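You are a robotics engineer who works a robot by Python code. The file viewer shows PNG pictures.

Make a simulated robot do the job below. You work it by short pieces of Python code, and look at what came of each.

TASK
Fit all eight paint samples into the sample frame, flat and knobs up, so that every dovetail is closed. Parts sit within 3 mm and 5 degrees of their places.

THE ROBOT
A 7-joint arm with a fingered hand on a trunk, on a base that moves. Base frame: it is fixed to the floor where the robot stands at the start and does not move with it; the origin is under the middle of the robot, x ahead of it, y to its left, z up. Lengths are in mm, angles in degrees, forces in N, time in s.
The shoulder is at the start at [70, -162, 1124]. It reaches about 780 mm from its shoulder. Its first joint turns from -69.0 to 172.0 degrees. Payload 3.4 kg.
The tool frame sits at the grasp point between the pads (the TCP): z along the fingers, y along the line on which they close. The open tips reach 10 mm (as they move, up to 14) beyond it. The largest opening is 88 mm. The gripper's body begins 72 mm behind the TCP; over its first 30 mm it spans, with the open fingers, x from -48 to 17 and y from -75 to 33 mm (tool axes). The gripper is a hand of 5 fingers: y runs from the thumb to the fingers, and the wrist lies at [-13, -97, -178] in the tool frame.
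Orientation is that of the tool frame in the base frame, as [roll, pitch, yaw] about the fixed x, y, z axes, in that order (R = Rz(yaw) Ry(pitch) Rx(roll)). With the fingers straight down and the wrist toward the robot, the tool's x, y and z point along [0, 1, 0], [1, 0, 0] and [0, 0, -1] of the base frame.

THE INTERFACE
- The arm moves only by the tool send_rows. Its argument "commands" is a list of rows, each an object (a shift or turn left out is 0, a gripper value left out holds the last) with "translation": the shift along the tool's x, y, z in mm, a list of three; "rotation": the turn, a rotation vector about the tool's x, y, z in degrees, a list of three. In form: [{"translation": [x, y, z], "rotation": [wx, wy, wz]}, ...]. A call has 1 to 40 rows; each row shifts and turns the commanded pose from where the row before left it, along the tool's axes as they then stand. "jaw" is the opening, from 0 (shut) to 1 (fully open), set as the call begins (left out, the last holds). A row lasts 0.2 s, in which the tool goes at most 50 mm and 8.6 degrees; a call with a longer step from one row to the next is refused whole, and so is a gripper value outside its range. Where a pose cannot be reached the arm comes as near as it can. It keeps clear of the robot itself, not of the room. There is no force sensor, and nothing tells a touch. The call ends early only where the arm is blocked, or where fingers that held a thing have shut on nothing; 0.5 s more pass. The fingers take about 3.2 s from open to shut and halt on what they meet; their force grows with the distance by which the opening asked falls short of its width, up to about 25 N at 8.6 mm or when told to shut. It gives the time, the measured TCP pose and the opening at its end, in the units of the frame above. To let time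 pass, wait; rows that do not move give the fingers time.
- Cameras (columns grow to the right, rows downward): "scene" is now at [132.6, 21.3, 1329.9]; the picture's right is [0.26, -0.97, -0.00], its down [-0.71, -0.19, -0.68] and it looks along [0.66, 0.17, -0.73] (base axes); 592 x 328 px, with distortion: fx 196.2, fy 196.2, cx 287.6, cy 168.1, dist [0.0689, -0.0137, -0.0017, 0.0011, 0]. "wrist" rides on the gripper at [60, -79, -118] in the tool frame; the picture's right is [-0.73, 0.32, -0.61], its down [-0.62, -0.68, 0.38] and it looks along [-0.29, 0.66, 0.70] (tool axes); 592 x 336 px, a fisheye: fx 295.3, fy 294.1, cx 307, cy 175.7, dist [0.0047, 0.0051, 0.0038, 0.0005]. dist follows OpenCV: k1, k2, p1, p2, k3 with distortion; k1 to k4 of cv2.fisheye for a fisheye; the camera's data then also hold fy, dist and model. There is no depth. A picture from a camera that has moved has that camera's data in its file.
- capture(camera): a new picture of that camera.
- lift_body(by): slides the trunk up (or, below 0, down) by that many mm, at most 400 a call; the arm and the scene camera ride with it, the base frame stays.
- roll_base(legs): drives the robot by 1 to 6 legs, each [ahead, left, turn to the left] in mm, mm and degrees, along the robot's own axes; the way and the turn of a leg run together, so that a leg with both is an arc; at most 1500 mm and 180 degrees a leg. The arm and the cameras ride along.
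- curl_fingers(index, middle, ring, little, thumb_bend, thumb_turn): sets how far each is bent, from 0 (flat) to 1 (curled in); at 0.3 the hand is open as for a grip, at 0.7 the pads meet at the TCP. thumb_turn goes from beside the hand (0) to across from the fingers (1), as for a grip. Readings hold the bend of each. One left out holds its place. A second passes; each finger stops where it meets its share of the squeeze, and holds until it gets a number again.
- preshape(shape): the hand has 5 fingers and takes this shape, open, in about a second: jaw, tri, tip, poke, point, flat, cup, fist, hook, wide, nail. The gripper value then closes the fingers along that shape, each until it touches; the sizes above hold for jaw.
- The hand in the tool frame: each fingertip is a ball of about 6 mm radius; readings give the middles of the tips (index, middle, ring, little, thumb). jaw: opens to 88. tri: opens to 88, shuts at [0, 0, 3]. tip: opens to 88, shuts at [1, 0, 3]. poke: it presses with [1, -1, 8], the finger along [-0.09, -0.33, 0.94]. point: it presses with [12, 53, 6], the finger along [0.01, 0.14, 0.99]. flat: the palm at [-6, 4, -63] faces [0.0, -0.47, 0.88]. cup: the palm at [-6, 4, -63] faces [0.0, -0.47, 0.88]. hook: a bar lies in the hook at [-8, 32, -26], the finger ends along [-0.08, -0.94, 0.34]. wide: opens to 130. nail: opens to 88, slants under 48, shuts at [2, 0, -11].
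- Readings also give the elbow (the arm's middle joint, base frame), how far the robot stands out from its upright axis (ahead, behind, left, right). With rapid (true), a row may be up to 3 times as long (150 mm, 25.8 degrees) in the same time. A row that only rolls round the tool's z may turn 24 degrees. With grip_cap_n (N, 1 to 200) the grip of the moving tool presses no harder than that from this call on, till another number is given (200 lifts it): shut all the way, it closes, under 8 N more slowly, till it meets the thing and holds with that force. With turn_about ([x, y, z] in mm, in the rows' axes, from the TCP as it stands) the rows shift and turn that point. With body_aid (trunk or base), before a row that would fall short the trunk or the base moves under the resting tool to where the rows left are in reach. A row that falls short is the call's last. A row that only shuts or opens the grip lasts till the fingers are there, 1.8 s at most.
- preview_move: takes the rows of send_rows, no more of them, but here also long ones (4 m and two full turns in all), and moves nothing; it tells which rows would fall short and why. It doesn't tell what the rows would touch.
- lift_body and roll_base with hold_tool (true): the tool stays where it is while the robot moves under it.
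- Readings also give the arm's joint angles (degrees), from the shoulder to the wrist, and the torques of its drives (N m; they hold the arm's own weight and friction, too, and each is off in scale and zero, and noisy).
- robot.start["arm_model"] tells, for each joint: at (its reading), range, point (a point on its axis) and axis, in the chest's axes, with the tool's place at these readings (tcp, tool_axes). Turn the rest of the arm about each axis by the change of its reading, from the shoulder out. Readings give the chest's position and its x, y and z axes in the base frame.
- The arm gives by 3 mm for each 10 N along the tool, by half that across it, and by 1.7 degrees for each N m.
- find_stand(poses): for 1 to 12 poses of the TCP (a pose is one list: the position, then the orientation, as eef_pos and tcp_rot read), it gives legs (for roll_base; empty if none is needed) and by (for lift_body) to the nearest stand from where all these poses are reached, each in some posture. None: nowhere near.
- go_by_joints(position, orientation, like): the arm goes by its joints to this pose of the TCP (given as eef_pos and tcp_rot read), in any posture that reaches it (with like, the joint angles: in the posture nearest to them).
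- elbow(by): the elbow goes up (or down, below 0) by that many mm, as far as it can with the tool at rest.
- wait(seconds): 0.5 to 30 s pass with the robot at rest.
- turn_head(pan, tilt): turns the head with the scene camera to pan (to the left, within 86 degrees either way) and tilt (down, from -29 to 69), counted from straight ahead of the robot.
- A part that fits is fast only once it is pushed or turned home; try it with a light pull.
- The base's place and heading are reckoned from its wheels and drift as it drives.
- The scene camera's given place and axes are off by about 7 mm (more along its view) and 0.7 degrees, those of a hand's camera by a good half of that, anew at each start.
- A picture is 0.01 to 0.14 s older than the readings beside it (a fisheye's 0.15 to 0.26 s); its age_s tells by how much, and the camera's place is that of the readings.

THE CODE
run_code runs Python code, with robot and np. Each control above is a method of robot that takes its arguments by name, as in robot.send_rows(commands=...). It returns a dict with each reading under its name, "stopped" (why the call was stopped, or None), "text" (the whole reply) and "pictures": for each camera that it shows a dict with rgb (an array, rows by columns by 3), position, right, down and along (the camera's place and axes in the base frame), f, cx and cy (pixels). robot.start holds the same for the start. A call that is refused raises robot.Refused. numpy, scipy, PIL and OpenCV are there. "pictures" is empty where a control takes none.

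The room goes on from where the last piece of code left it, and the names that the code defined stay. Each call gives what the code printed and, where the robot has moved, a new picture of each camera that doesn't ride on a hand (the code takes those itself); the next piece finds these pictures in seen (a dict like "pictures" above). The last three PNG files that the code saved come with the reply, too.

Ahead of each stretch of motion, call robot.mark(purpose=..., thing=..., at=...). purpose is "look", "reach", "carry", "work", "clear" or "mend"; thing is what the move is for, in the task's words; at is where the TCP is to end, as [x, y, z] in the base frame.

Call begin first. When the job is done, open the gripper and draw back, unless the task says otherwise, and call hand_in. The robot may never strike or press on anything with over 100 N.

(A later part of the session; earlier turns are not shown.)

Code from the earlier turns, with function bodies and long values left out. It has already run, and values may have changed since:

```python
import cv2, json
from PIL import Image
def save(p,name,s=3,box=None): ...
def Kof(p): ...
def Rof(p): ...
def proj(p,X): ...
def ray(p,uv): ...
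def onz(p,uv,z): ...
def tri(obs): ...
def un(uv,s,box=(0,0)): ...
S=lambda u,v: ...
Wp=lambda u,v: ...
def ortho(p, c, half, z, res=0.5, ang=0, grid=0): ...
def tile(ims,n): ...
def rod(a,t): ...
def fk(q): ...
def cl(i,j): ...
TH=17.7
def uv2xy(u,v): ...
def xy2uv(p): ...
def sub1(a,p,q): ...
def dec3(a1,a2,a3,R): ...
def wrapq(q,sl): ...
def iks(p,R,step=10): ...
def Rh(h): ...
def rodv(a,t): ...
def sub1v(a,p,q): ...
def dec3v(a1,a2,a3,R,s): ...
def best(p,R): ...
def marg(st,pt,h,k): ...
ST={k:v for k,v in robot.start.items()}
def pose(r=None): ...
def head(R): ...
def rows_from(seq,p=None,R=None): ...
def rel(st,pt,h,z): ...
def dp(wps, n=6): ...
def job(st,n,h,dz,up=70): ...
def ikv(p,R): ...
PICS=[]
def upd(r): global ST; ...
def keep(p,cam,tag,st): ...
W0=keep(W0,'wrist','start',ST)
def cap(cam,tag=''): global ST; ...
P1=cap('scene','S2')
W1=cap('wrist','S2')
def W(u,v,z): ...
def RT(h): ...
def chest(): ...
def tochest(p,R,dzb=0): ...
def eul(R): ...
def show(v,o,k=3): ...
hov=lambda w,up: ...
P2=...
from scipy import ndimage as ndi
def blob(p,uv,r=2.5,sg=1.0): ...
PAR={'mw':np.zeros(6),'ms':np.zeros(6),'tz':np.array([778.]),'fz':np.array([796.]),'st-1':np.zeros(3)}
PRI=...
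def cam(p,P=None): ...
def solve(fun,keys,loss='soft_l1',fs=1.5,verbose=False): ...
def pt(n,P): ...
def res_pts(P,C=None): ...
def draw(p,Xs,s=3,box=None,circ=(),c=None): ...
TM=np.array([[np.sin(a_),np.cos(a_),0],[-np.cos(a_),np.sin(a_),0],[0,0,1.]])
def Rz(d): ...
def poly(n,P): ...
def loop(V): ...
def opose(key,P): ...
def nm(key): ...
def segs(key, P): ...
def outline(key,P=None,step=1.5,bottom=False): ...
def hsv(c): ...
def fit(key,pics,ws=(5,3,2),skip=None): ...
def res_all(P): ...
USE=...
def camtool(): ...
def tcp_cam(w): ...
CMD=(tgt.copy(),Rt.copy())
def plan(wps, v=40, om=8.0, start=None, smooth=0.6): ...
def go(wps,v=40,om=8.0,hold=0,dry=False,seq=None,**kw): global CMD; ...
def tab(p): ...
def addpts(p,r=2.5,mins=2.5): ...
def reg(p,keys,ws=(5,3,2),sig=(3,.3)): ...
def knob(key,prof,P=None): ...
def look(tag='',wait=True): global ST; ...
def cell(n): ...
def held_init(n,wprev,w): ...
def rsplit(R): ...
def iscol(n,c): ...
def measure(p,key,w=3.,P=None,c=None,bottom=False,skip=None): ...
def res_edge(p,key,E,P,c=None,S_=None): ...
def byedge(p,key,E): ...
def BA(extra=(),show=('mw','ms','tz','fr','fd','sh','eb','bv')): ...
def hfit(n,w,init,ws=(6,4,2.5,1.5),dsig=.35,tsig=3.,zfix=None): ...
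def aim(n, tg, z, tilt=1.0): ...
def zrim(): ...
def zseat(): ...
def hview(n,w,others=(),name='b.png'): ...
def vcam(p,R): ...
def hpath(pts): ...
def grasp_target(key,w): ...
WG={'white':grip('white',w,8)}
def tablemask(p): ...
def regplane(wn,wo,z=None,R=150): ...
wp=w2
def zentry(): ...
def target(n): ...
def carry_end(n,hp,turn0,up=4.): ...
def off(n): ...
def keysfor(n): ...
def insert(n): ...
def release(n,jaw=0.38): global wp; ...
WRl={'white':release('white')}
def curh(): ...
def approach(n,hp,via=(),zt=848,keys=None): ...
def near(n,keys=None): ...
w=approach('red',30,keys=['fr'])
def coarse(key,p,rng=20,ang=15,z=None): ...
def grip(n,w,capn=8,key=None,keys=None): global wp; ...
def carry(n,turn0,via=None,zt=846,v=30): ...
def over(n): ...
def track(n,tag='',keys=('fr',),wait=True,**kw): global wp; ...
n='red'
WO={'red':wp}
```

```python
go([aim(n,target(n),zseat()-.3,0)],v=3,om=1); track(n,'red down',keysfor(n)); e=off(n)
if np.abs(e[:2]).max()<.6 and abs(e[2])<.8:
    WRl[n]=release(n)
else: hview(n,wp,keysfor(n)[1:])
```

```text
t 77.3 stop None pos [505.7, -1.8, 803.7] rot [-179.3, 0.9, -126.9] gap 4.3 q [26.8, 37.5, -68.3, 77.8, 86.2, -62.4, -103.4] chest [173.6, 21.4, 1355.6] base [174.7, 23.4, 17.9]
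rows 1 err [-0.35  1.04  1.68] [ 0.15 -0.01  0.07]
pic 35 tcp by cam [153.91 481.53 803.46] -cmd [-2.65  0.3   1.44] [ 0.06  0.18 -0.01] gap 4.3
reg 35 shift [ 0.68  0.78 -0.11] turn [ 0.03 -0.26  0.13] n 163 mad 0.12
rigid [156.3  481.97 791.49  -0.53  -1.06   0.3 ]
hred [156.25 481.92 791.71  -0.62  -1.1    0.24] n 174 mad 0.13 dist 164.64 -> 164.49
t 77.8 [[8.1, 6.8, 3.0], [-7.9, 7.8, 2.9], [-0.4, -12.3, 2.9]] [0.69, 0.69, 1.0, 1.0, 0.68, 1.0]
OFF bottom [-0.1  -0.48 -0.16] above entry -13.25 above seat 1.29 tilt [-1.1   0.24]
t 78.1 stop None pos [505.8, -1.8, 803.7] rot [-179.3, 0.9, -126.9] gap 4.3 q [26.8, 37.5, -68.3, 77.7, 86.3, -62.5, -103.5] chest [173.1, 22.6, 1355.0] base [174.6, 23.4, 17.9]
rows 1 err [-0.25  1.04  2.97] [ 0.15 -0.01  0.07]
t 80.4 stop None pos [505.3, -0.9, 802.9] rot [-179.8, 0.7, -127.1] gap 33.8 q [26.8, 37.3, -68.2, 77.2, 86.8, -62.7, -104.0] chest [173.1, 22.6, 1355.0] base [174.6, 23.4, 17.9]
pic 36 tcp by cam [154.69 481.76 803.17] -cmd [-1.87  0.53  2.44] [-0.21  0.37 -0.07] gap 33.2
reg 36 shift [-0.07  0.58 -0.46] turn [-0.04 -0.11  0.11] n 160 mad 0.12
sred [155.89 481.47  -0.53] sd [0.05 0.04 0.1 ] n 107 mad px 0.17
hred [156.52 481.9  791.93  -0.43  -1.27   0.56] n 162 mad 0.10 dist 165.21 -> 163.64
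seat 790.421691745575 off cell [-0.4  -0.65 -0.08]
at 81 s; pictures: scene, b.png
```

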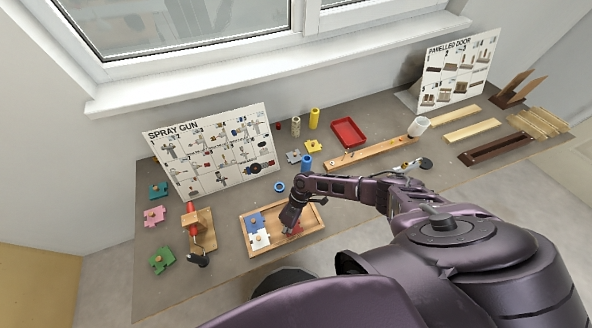

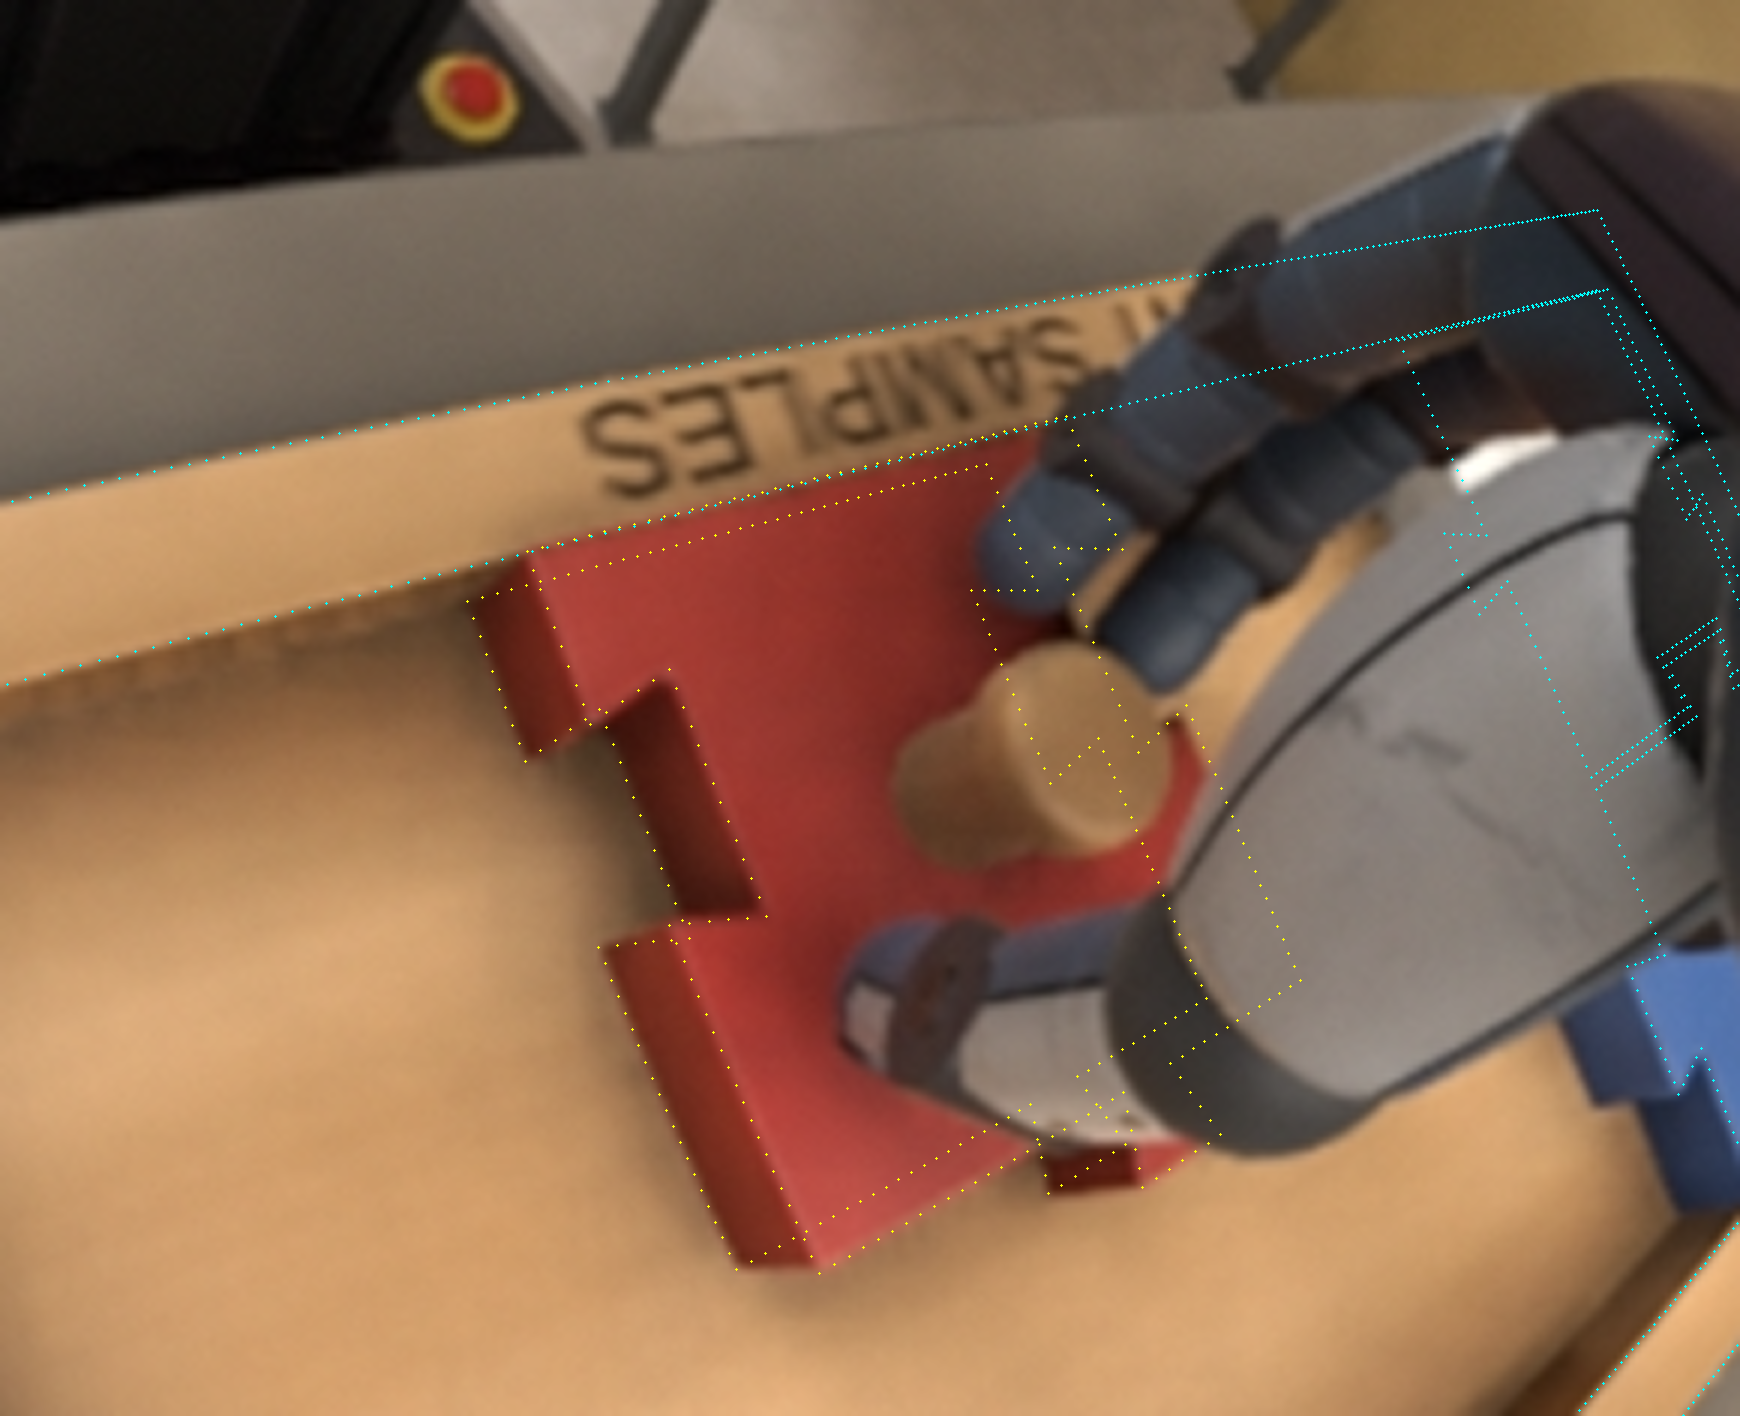

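```python
def profs(w,key,i,t0=.15,t1=.85):
    c=cam(w); a,b=segs(key,PAR)[i]; D=(b-a)/np.linalg.norm(b-a); X=a+(b-a)*np.linspace(t0,t1,30)[:,None]; uv=proj(c,X); tg=uv[-1]-uv[0]; tg/=np.linalg.norm(tg); N=np.array([tg[1],-tg[0]]); N*=np.sign((proj(c,X[:1]+np.cross(D,[0,0,1.]))[0]-uv[0])@N)
    s=np.arange(-4,4.1,.5); G=uv[:,None]+N*s[:,None]
    print(key,w['id'],'edge',i); print(np.array([ndi.map_coordinates(w['rgb'][...,k].astype(float),[G[...,1],G[...,0]]).mean(0) for k in range(3)]).round(0).astype(int))
w=WRl['red']
E=measure(w,'sred',2,bottom=True); byedge(w,'sred',E)
byedge(w,'fr',measure(w,'fr',2,bottom=True))
print(np.arange(-4,4.1,.5))
profs(w,'sred',0,.3,.9); profs(w,'sred',6,.1,.7); profs(w,'sred',5)
PAR['ored_2']=np.array([341.58,599.55,-96.05]); fit('ored_2',[WG['red']],(2,1.5)); byedge(WG['red'],'ored_2',measure(WG['red'],'ored_2',2,bottom=True))
profs(WG['red'],'ored_2',0,.3,.9); profs(WG['red'],'ored_2',6,.1,.7); profs(WG['red'],'ored_2',5)
```

```text
[(0, 28, -0.21), (1, 10, 0.28), (2, 4, -1.03), (3, 15, 0.14), (4, 4, 0.52), (5, 23, -0.38), (6, 14, -1.07), (7, 1, -0.2), (8, 3, -0.95), (11, 4, 0.03), (17, 9, 0.47), (19, 13, 0.58), (21, 21, -0.05), (23, 2, -0.24)]
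[(0, 38, -0.01), (1, 20, 0.12), (2, 12, -0.06), (4, 16, 0.17), (5, 21, 0.09), (6, 31, 0.11), (12, 14, -0.3), (14, 10, -0.5), (15, 8, -0.48)]
[-4.  -3.5 -3.  -2.5 -2.  -1.5 -1.  -0.5  0.   0.5  1.   1.5  2.   2.5  3.   3.5  4. ]
sred 36 edge 0
[[152 152 151 149 146 142 139 140 143 147 150 151 150 148 145 138 129]
 [ 56  56  57  57  58  59  64  73  84  95 103 108 110 110 108 103  96]
 [ 47  47  47  47  46  45  47  52  59  66  72  74  75  75  74  70  64]]
sred 36 edge 6
[[168 168 168 169 169 169 170 171 173 172 169 163 156 151 147 146 146]
 [ 80  80  79  79  78  78  80  83  89  94  98 100 100 101 102 103 104]
 [ 71  71  70  70  69  68  69  71  75  77  78  76  74  72  71  71  71]]
sred 36 edge 5
[[178 178 179 179 181 182 182 178 170 159 148 140 135 132 131 130 128]
 [ 65  66  66  67  69  72  74  73  67  59  52  48  47  47  47  48  48]
 [ 58  58  58  59  62  64  65  63  57  48  40  35  33  32  32  33  32]]
ored_2 [341.59 599.52 -96.11] sd [0.03 0.05 0.07] n 130 mad px 0.18
[(0, 34, 0.1), (1, 10, 0.42), (2, 4, 0.25), (3, 15, -0.11), (4, 4, 0.12), (5, 23, -0.2), (6, 21, 0.09), (7, 4, 1.08), (8, 4, 0.54), (9, 4, 0.02), (10, 1, 0.47), (11, 4, 0.48), (12, 1, 0.83), (15, 2, 1.38), (17, 9, -0.27), (19, 12, 0.09), (21, 21, -0.01), (23, 2, 0.01)]
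ored_2 31 edge 0
[[162 162 163 163 163 162 158 151 142 133 125 120 116 113 111 110 110]
 [ 95  95  96  96  96  96  94  91  87  86  87  90  93  96  98  99 100]
 [ 90  90  90  91  91  91  88  84  80  78  78  81  84  86  87  88  89]]
ored_2 31 edge 6
[[159 160 160 161 162 161 156 147 136 123 112 105 101 100  99  99 100]
 [ 97  97  98  98  99  98  94  88  81  75  73  74  78  83  86  87  88]
 [ 92  92  92  93  93  92  89  82  75  68  66  67  70  74  77  79  80]]
ored_2 31 edge 5
[[147 148 148 148 147 144 140 134 128 119 112 107 104 103 102 102 101]
 [ 72  73  73  73  72  69  65  60  54  47  41  37  35  35  36  35  35]
 [ 67  68  68  68  67  64  60  56  50  42  36  32  30  29  30  30  29]]
at 81 s; pictures: none, as the robot has not moved
```

```python
def hfit(n,w,init,ws=(6,4,2.5,1.5),dsig=.35,tsig=3.,zfix=None):
    key='h'+n; PAR[key]=np.array(init,float); PRI[key]=(PAR[key].copy(),np.array([3,3,3,6,tsig,tsig],float)); c=cam(w); cp=tab(c['position']); d0=np.linalg.norm(PAR[key][:3]-cp)
    PAR['dl']=np.zeros(1); PRI['dl']=(np.zeros(1),np.array([.1])); i0=np.array(init,float)
    for x in ws:
        E=measure(w,key,x,c=c,bottom=x<3)
        def f(P):
            dz=((np.linalg.norm(P[key][:3]-cp)-d0)/dsig if zfix is None else (P[key][2]-zfix)/.2)
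            return np.r_[res_edge(w,key,E,P,c)+P['dl'][0]*E[:,8]/.3,np.full(400,dz/4)]
        sd,_=solve(f,[key,'dl'],'cauchy' if x<=3 else 'soft_l1',fs=2.5)
    r=f(PAR); print(key,PAR[key],'dl',PAR['dl'],'n',len(r)-400,'mad %.2f'%(np.median(np.abs(r[:-400]))*.3),'dist %.2f -> %.2f'%(d0,np.linalg.norm(PAR[key][:3]-cp))); return E
def fitd(key,w,ws=(3,2)):
    c=cam(w); PAR['dl']=np.zeros(1); PRI['dl']=(np.zeros(1),np.array([.1]))
    for x in ws:
        E=measure(w,key,x,c=c,bottom=x<3); f=lambda P:res_edge(w,key,E,P,c)+P['dl'][0]*E[:,8]/.3
        PRI[key]=(PAR[key].copy(),np.array([.4,.4,.6])); sd,_=solve(f,[key,'dl'],'cauchy',fs=2.5); del PRI[key]
    print(key,PAR[key],'off cell',PAR[key]-cell(nm(key)),'sd',sd[key],'dl',PAR['dl'],'n',len(E))
hfit('red',w,np.r_[PAR['sred'][:2],zseat(),PAR['sred'][2],0,0],(2.5,1.5)); fitd('sred',w)
fitd('swhite',WRl['white']); fitd('sblue',PICS[21])
# rough hand body for clearance checks (tool frame spheres)
HB=[((7,24,2),7),((-7,24,3),7),((0,-25,3),8),((8,34,-20),9),((-8,34,-20),9),((8,34,-45),10),((-8,34,-45),10),((-24,22,-30),10),((-38,16,-38),10),((-22,0,-25),9),((-34,0,-35),9),
 ((5,18,-72),14),((-15,18,-72),14),((-35,14,-75),14),((0,-36,-15),10),((0,-42,-40),13),((-2,-45,-65),17),((0,-15,-95),20),((-28,-15,-95),20),((-5,-45,-105),26),((-22,-45,-105),26),((-13,-65,-135),36),((-13,-97,-178),48),((60,-82,-122),24),((25,-75,-135),12)]
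OBS=dict(sleeve=((305,692,768),(305,692,855),21),cream=((352,925,768),(352,925,855),21),ysleeve=((462,942,768),(462,942,855),21),needle=((482,667,790),(485,669,885),6),roller=((-165,484,800),(-167,484,915),17),
 block=((-178,620,770),(-178,620,860),38),rhandle=((-178,560,850),(-178,700,850),17),rwire=((-178,560,850),(-165,484,800),8),gun=((565,497,907),(680,497,907),18))
print('poster',[tab(x).round() for x in onz(cam(P1),[un((833,406),3),un((455,515),3)],768)],[tab(tri([(cam(P1),un(a,3)),(cam(P2),un(b,3))]+c_)[0]).round() for a,b,c_ in(((763,97),(789,304),[(cam(W0),un((1170,118),3))]),((226,187),(422,397),[(cam(W1),un((947,18),3))]))],tab(onz(cam(W1),[un((617,392),3)],768)[0]))
def clear(seq,held=False):
    out={}
    for p,R in seq:
        S_=[(tab(p+R@np.array(c,float)),r) for c,r in HB+([((38*np.cos(a),38*np.sin(a),20),10) for a in np.arange(0,6.28,.4)] if held else [])]
        for X,r in S_:
            for k,(a,b,rr) in OBS.items():
                a=np.array(a,float);d=np.array(b)-a; t=np.clip((X-a)@d/(d@d),0,1); out[k]=min(out.get(k,1e9),np.linalg.norm(X-a-t*d)-r-rr)
            a=np.array([np.clip(X[0],-216,204),742,768.]); d=np.array([0,152,252.]); t=np.clip((X-a)@d/(d@d),0,1); out['poster']=min(out.get('poster',1e9),np.linalg.norm(X-a-t*d)-r)
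    return {k:int(v) for k,v in out.items() if v<70}
for n,hs in dict(yellow=(-20,0,15,33,60),grey=(-80,-65,-55,-45,90,120),green=(-30,0,30,58,75),pink=(-53,0,20,37),teal=(-80,-55,-30)).items():
    o=PAR['o'+n]; print(n,o,[(h,clear([(W(o[0],o[1],z),RT(h)) for z in(795,820,850,880,910)])) for h in hs])
for dzb in(-150,-190,-230,-270):
    print(dzb,[(h,int(best(*tochest(W(*PAR['oyellow'][:2],795),RT(h),dzb))[0]),int(best(*tochest(W(*cell('yellow')[:2],820),RT(h+94),dzb))[0])) for h in(-20,0,15,33)],int(best(*tochest(W(*PAR['ogrey'][:2],795),RT(-55),dzb))[0]))
```

```text
hred [155.73 481.78 790.65  -0.49  -1.09   0.34] dl [0.25] n 145 mad 0.10 dist 165.21 -> 165.13
sred [155.59 481.76  -0.83] off cell [-0.71 -0.35 -0.37] sd [0.03 0.03 0.06] dl [0.37] n 151
swhite [ 24.34 483.05  -0.51] off cell [-0.06 -0.12 -0.06] sd [0.03 0.03 0.06] dl [0.03] n 150
sblue [ 25.19 549.71  -0.86] off cell [ 0.27  0.59 -0.4 ] sd [0.03 0.04 0.06] dl [-0.09] n 158
poster [array([205., 747., 768.]), array([-211.,  751.,  768.])] [array([ 206.,  897., 1030.]), array([-215.,  894., 1031.])] [-212.59  741.49  768.  ]
yellow [396.21 802.23 -94.37] [(-20, {'sleeve': 37, 'cream': 69}), (0, {'sleeve': 29, 'cream': 64, 'needle': 67}), (15, {'sleeve': 38, 'cream': 65, 'needle': 56}), (33, {'sleeve': 61, 'cream': 64, 'needle': 54}), (60, {'cream': 64, 'needle': 40})]
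grey [293.25 779.64 183.97] [(-80, {'sleeve': 23, 'poster': -17}), (-65, {'sleeve': 26, 'poster': 3}), (-55, {'sleeve': 25, 'poster': 18}), (-45, {'sleeve': 19, 'poster': 34}), (90, {'sleeve': 52, 'poster': 45}), (120, {'sleeve': 42, 'cream': 69, 'poster': 45})]
green [-301.42  549.99  112.12] [(-30, {'block': 61, 'rhandle': 57, 'rwire': 66}), (0, {'roller': 69, 'block': 53, 'rhandle': 58, 'rwire': 68}), (30, {'roller': 30, 'block': 56, 'rhandle': 60, 'rwire': 69}), (58, {'roller': 12, 'block': 48, 'rhandle': 47, 'rwire': 56}), (75, {'roller': 22, 'block': 39, 'rhandle': 46, 'rwire': 55})]
pink [-321.39  724.48    1.43] [(-53, {'poster': 69}), (0, {'poster': 65}), (20, {'block': 64, 'poster': 69}), (37, {'block': 53, 'rhandle': 67})]
teal [-301.68  832.56  177.99] [(-80, {'poster': 41}), (-55, {'poster': 40}), (-30, {'poster': 34})]
-150 [(-20, 21, 22), (0, 11, 28), (15, -30, 32), (33, -30, 25)] 22
-190 [(-20, 31, 16), (0, 24, 23), (15, 11, 27), (33, -30, 25)] 19
-230 [(-20, 38, 12), (0, 32, 18), (15, 22, 22), (33, -30, 20)] 16
-270 [(-20, 38, 8), (0, 37, 15), (15, 28, 19), (33, 7, 18)] 14
at 81 s; pictures: none, as the robot has not moved
```

```python
PAR['sred']=np.array([155.75,481.65,-.65])
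n='yellow'; o=PAR['oyellow']; t0=tab(CMD[0]); h0=curh(); hp=16
seq=plan(hpath([(t0[0]-1,t0[1],830,h0)]),v=16)
seq+=plan(hpath([(t0[0],t0[1],870,h0),(o[0],o[1],1055,hp)]),v=38,om=8.4,start=seq[-1])
print(clear(seq)); r=robot.preview_move(commands=rows_from(seq,*CMD)); print(r['text'])
assert r['text'].startswith('every')
robot.mark(purpose='reach',thing='yellow paint sample',at=[float(x) for x in W(o[0],o[1],795)])
go(None,seq=seq,jaw=.42)
def lift(by,**kw):
    global CMD
    upd(robot.lift_body(by=by,**kw))
    if not kw.get('hold_tool'): CMD=(CMD[0]+[0,0,by],CMD[1])
    print('err',pose()[0]-CMD[0])
wy=look('high over yellow')
lift(-230)
w=near('yellow')
Image.fromarray(draw(wy,[(outline(k,step=3),(255,0,255)) for k in('oyellow','ogrey')],3)).save('b.png')
```

```text
{}
every row is in reach
fingertips at the last pose, as now bent (base frame): [[899.0, -116.0, 1051.0], [907.0, -128.0, 1051.0], [891.0, -155.0, 1101.0], [896.0, -164.0, 1106.0], [865.0, -147.0, 1051.0]]
t 85.7 stop None pos [884.8, -133.4, 1054.4] rot [179.9, 0.2, 123.5] gap 36.6 q [59.6, 45.4, -50.7, 49.9, 76.9, -53.6, -22.8] chest [175.3, 22.5, 1354.7] base [174.6, 23.4, 17.9]
rows 19 err [ 0.08  0.15 -0.6 ] [-0.11 -0.19 -0.2 ]
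pic 37 tcp by cam [ 396.9   803.13 1052.11] -cmd [ 0.69  0.89 -2.89] [ 0.04 -0.09 -0.27] gap 36.6
t 89.9 stop None pos [886.2, -132.5, 824.4] rot [-180.0, 0.0, 123.4] gap 36.6 q [60.9, 45.9, -54.0, 49.6, 79.2, -52.6, -22.7] chest [174.4, 21.3, 1124.8] base [174.6, 23.4, 17.9]
err [ 1.48  1.05 -0.6 ]
pic 38 tcp by cam [396.09 803.36 822.15] -cmd [-0.13  1.12 -2.85] [-0.08  0.03 -0.28] gap 36.6
coarse oyellow [1.  0.5 1. ]
oyellow [397.41 802.65 -93.79] sd [0.03 0.04 0.08] n 130 mad px 0.24
moved [1.2  0.42 0.58]
at 90 s; pictures: scene, a.png, b.png
```

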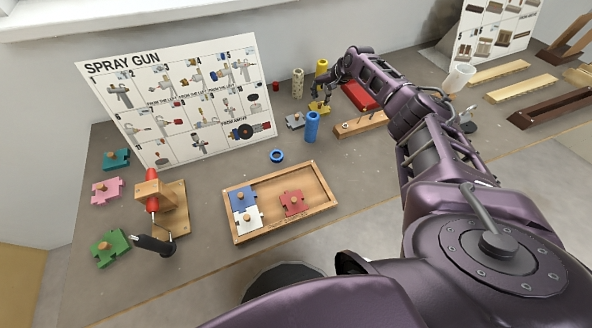

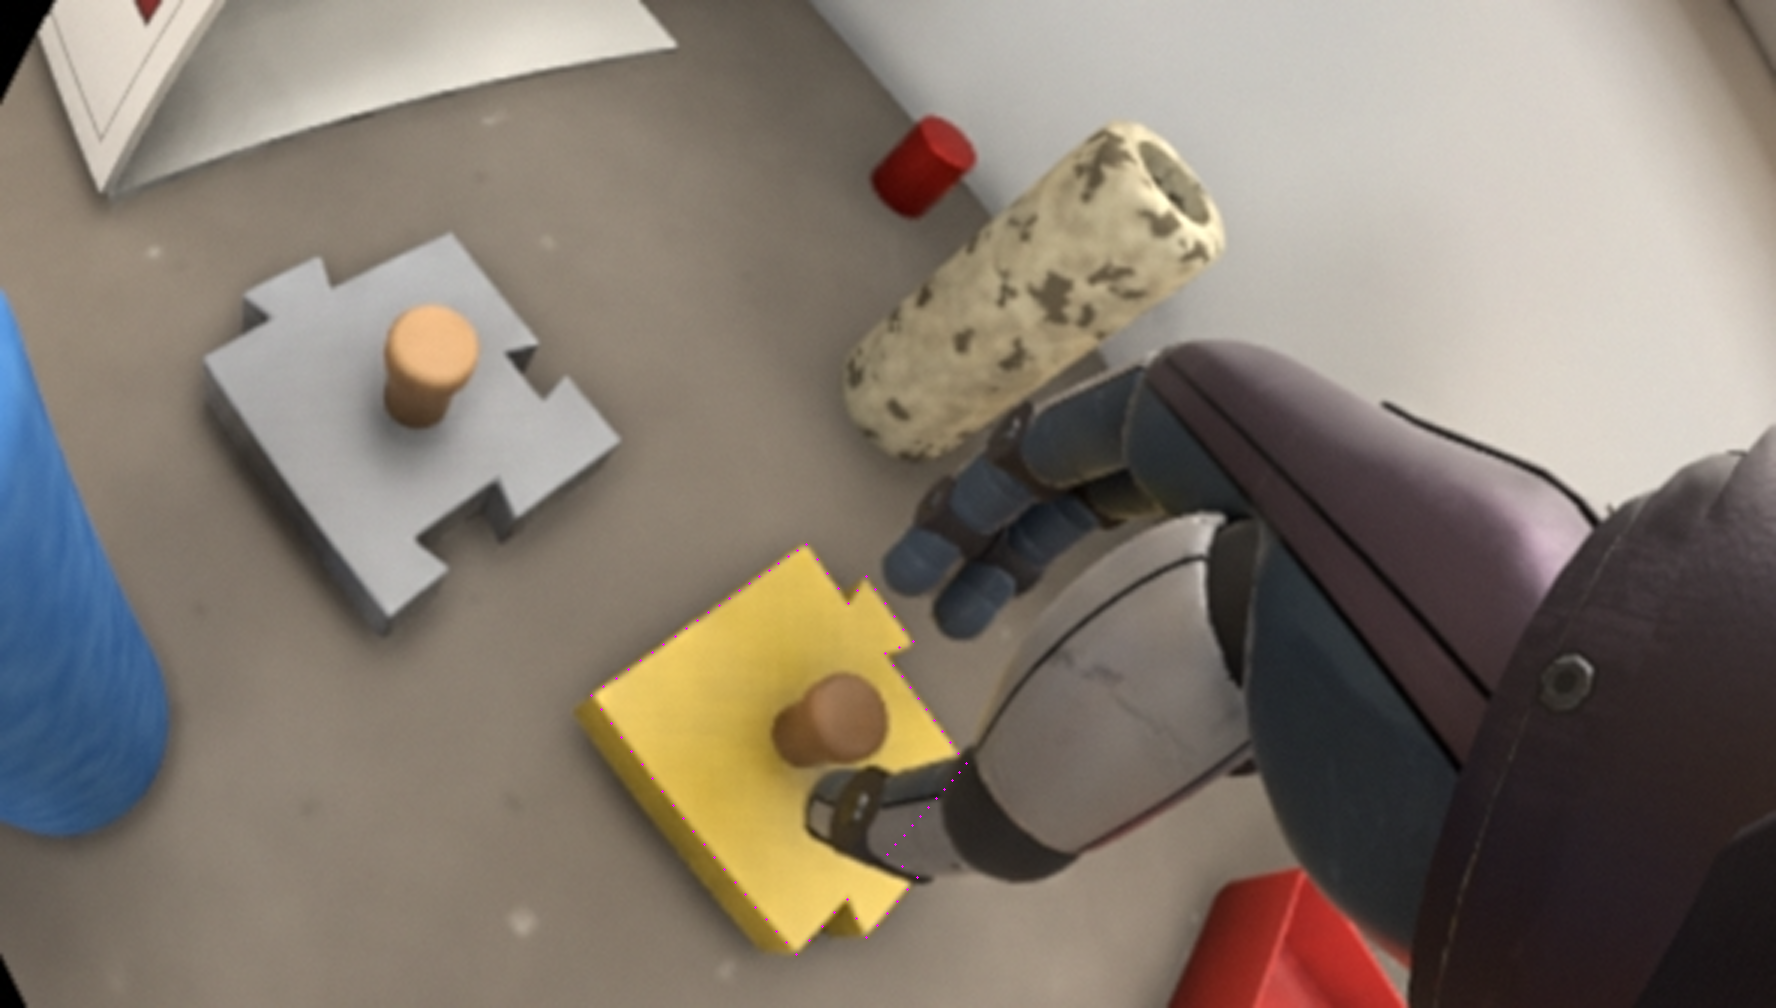

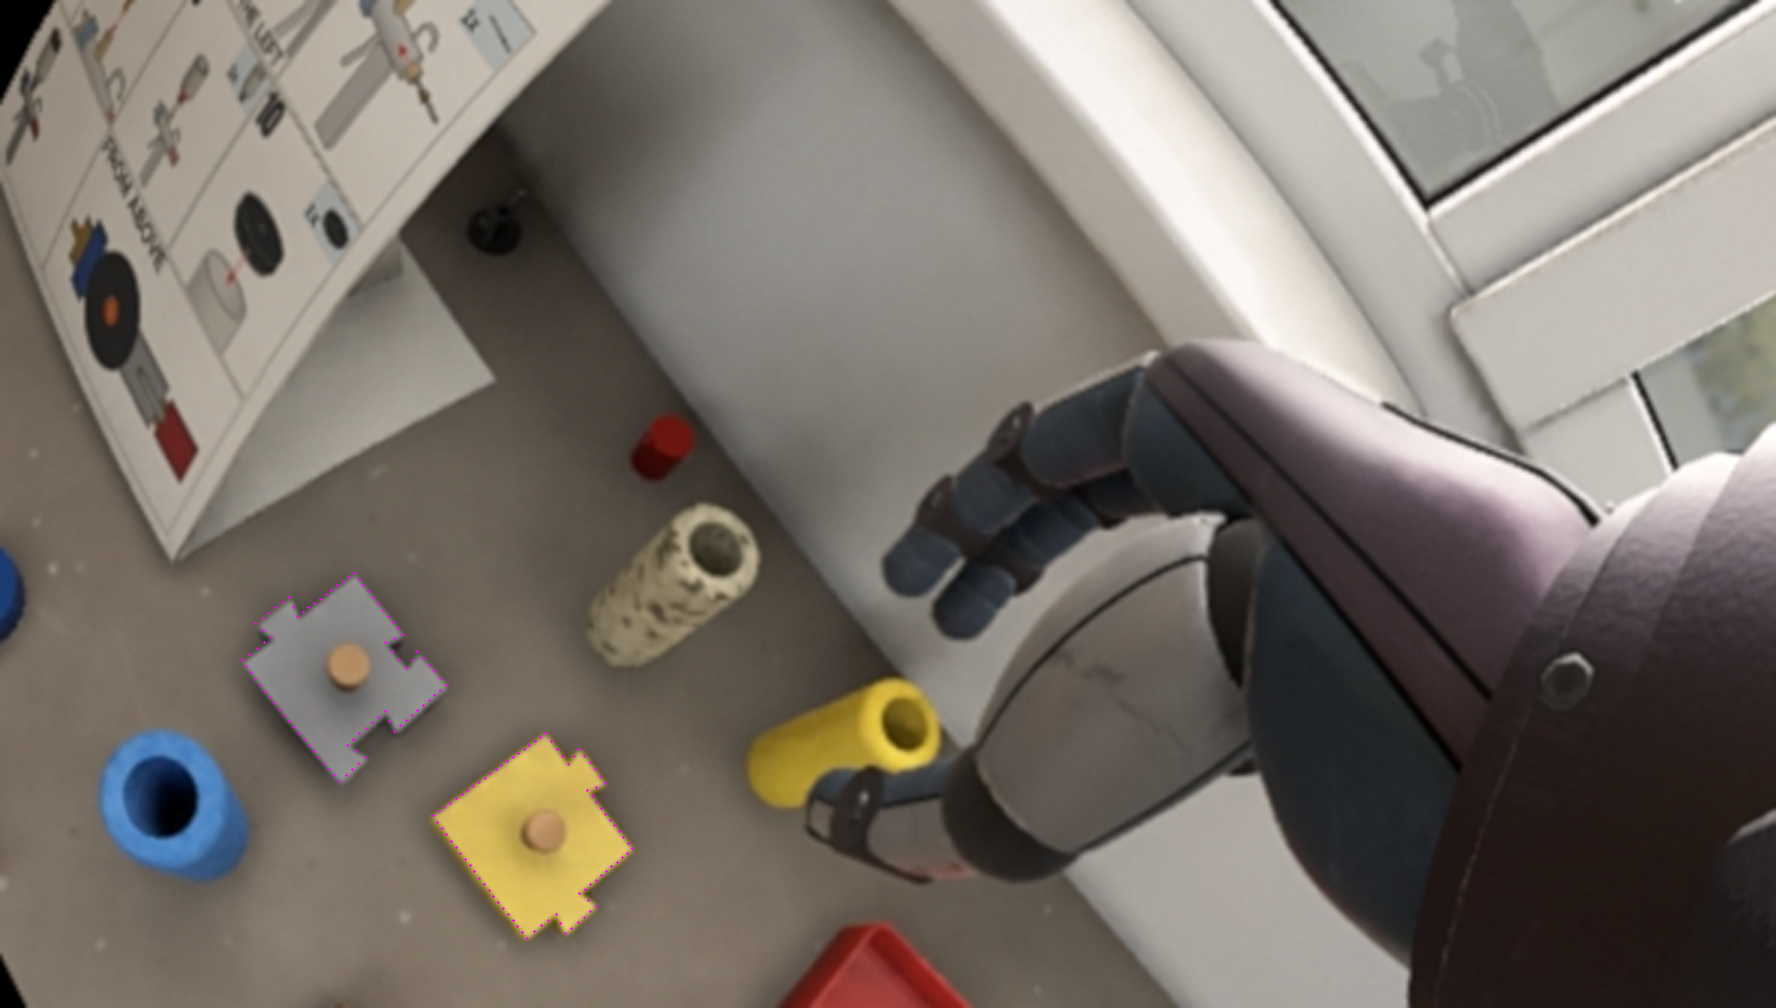

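```python
P6=cap('scene','over yellow')
fit('ogrey',[wy,w],(4,2)); fit('oyellow',[wy,w],(3,2))
reg(w,['ogrey','oyellow'],(3,1.5),(1.5,.1)); reg(wy,['ogrey','oyellow'],(3,1.5),(1.5,.1))
for k in('ogrey','oyellow'): USE[k]+=[wy['id'],w['id']]
USE['fr']+=[WRl['red']['id'],WO['red']['id']]; USE['sblue']+=[WRl['red']['id']]
JS=(1,.1); BA(['oyellow','ogrey','j%d'%w['id']]); print(tab(w['R0']@PAR['j%d'%w['id']][:3]))
fitd('sred',WRl['red'])
grip('yellow',w,keys=['ogrey']);
```

```text
ogrey [294.97 779.99 184.04] sd [0.04 0.04 0.07] n 185 mad px 0.33
oyellow [397.46 802.61 -93.78] sd [0.03 0.04 0.07] n 176 mad px 0.20
reg 38 shift [ 0.4  -1.25  0.02] turn [ 0.34  0.12 -0.05] n 286 mad 0.14
reg 37 shift [-0.19  0.51 -1.02] turn [ 0.01 -0.01 -0.05] n 79 mad 0.07
mw [ 0.34  1.88 -2.97  0.2  -0.04  0.11] [1.65 1.06 1.88 0.06 0.05 0.07]
ms [ 3.55  0.88 10.62 -0.15 -0.06  0.07] [1.01 1.88 2.35 0.11 0.09 0.1 ]
tz [768.06] [2.71]
fr [123.85 515.42  -0.49 788.01] [0.36 0.38 0.08 2.71]
fd [132.32  66.41  13.79  12.19] [0.17 0.09 0.04 0.07]
sh [32.29  8.1   9.08  8.95  8.49  4.54  1.56  2.41 14.49] [0.05 0.03 0.03 0.04 0.04 0.04 0.07 0.09 0.09]
eb [-0.07  0.21] [0.05 0.18]
bv [-0.05  0.18] [0.11 0.1 ]
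oyellow [396.91 802.81 -93.8 ] [0.63 0.61 0.13]
ogrey [293.59 779.97 184.03] [0.57 0.56 0.12]
j38 [-0.07 -0.26 -1.31  0.16  0.02  0.08] [0.44 0.49 0.43 0.07 0.06 0.06]
cost 1027.5834483236274 time 11.224555492401123
[-0.38 -0.84  0.97]
sred [155.81 481.78  -0.88] off cell [-0.71 -0.41 -0.39] sd [0.03 0.03 0.06] dl [0.37] n 152
grasp at [396.89 802.34 796.11]
t 91.4 stop None pos [885.9, -133.7, 795.6] rot [179.8, -0.1, 123.4] gap 36.6 q [58.7, 43.5, -53.0, 44.9, 80.3, -49.7, -26.8] chest [174.6, 21.3, 1124.8] base [174.6, 23.4, 17.9]
rows 4 err [ 0.87  0.46 -0.51] [ 0.19 -0.11 -0.3 ]
t 93.9 stop None pos [883.2, -133.6, 795.0] rot [179.9, 0.0, 123.4] gap 10.0 q [58.5, 43.7, -53.0, 45.2, 80.3, -49.6, -26.7] chest [174.5, 21.2, 1124.8] base [174.6, 23.4, 17.9]
pic 40 tcp by cam [397.52 801.64 793.47] -cmd [ 0.63 -0.7  -2.65] [-0.03  0.13 -0.26] gap 8.3
reg 40 shift [-1.47 -0.46  0.6 ] turn [ 0.06 -0.03  0.01] n 184 mad 0.06
lay at [396.91 802.81 782.55] -93.80014042784565
hyellow [398.32 801.4  782.87 -94.3    0.06   0.03] dl [0.01] n 161 mad 0.10 dist 166.62 -> 165.86
hyellow [398.35 801.49 782.72 -94.31   0.01   0.02] dl [0.05] n 162 mad 0.11 dist 165.86 -> 166.04
t 94.4 [[7.3, 5.9, 3.1], [-7.5, 9.6, 2.8], [0.0, -12.1, 2.2]] [0.7, 0.68, 1.0, 1.0, 0.64, 1.0]
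at 94 s; pictures: scene, b.png
```

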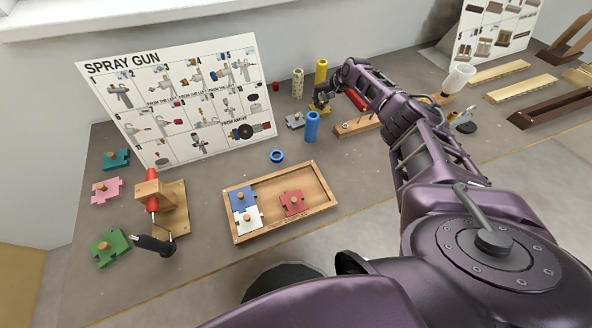

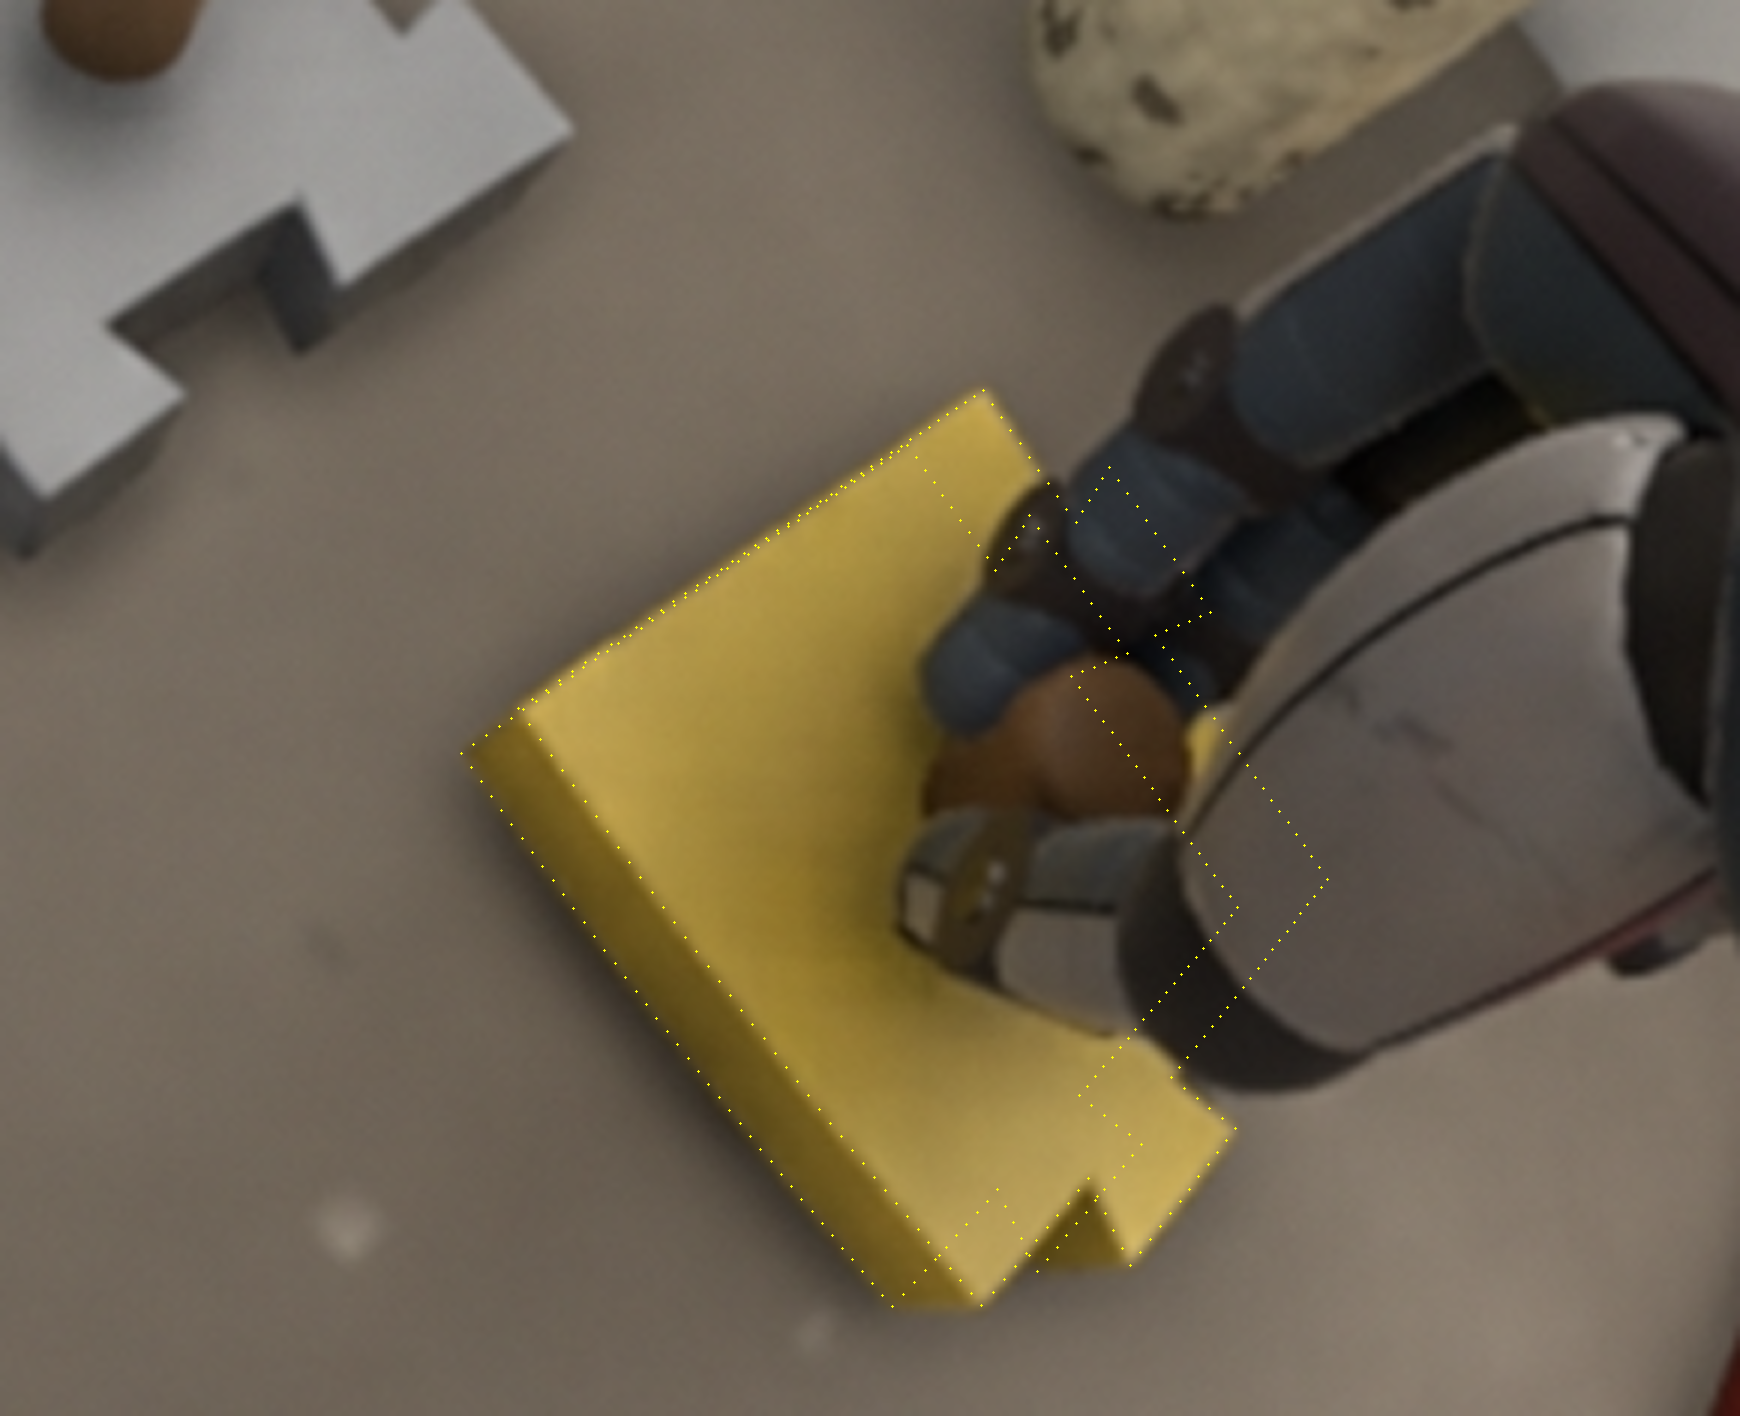

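```python
def carry(n,turn0,via=None,zt=846,v=30,minc=15):
    t0=tab(CMD[0]); hp=curh(); e=carry_end(n,hp,turn0); print('end',e)
    seq=plan(hpath([(*t0[:2],812,hp)]),v=10) if t0[2]<805 else []
    dv=e[:2]-t0[:2]; dv=dv/np.linalg.norm(dv)*10
    seq+=plan(hpath((via if via is not None else [(*(t0[:2]+dv),zt,hp)])+[(*(e[:2]-dv*.5),zt+4,e[3]),e]),v=v,om=8.4,start=seq[-1] if seq else None)
    cl_=clear(seq[2:],True); r=robot.preview_move(commands=rows_from(seq+[(W(e[0],e[1],803),RT(e[3]))],*CMD)); print(len(seq),cl_,r['text'].split('\n')[0])
    if not r['text'].startswith('every') or min(cl_.values(),default=99)<minc: print('NOT MOVED'); return False
    robot.mark(purpose='carry',thing=n+' paint sample',at=[float(x) for x in W(e[0],e[1],803)])
    go(None,seq=seq); over(n); WO[n]=wp; return True
carry('yellow',94,via=[(397,800,885,16),(392,680,900,25),(330,570,875,70)])
```

```text
end [221.33 479.9  822.21 109.71]
22 {'sleeve': 16, 'cream': 61, 'needle': 41} every row is in reach
t 100.1 stop None pos [524.5, -63.7, 821.9] rot [179.9, 0.1, -142.8] gap 9.0 q [37.6, 71.4, -55.9, 121.9, 103.6, -68.9, -71.1] chest [173.4, 21.7, 1124.6] base [174.6, 23.4, 17.9]
rows 22 err [ 0.02  1.25 -0.31] [ 0.14 -0.02 -0.21]
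pic 41 tcp by cam [219.79 480.54 822.7 ] -cmd [-1.54  0.64  0.5 ] [ 0.05  0.11 -0.21] gap 8.9
reg 41 shift [ 0.8   0.38 -1.08] turn [0.05 0.18 0.02] n 236 mad 0.11
rigid [219.8  483.31 810.51  -0.55   0.19   0.28]
hyellow [219.92 484.12 810.69  -0.58   1.89  -2.04] dl [0.23] n 158 mad 0.15 dist 166.04 -> 165.98
t 100.6 [[6.8, 4.4, 2.0], [-7.6, 8.3, 2.5], [-1.1, -12.4, 1.9]] [0.7, 0.68, 1.0, 1.0, 0.63, 1.0]
OFF bottom [-1.64  3.17  0.03] above entry 5.88 above seat 20.37 tilt [ 1.89 -2.04]
at 101 s; pictures: scene, b.png, a.png
```

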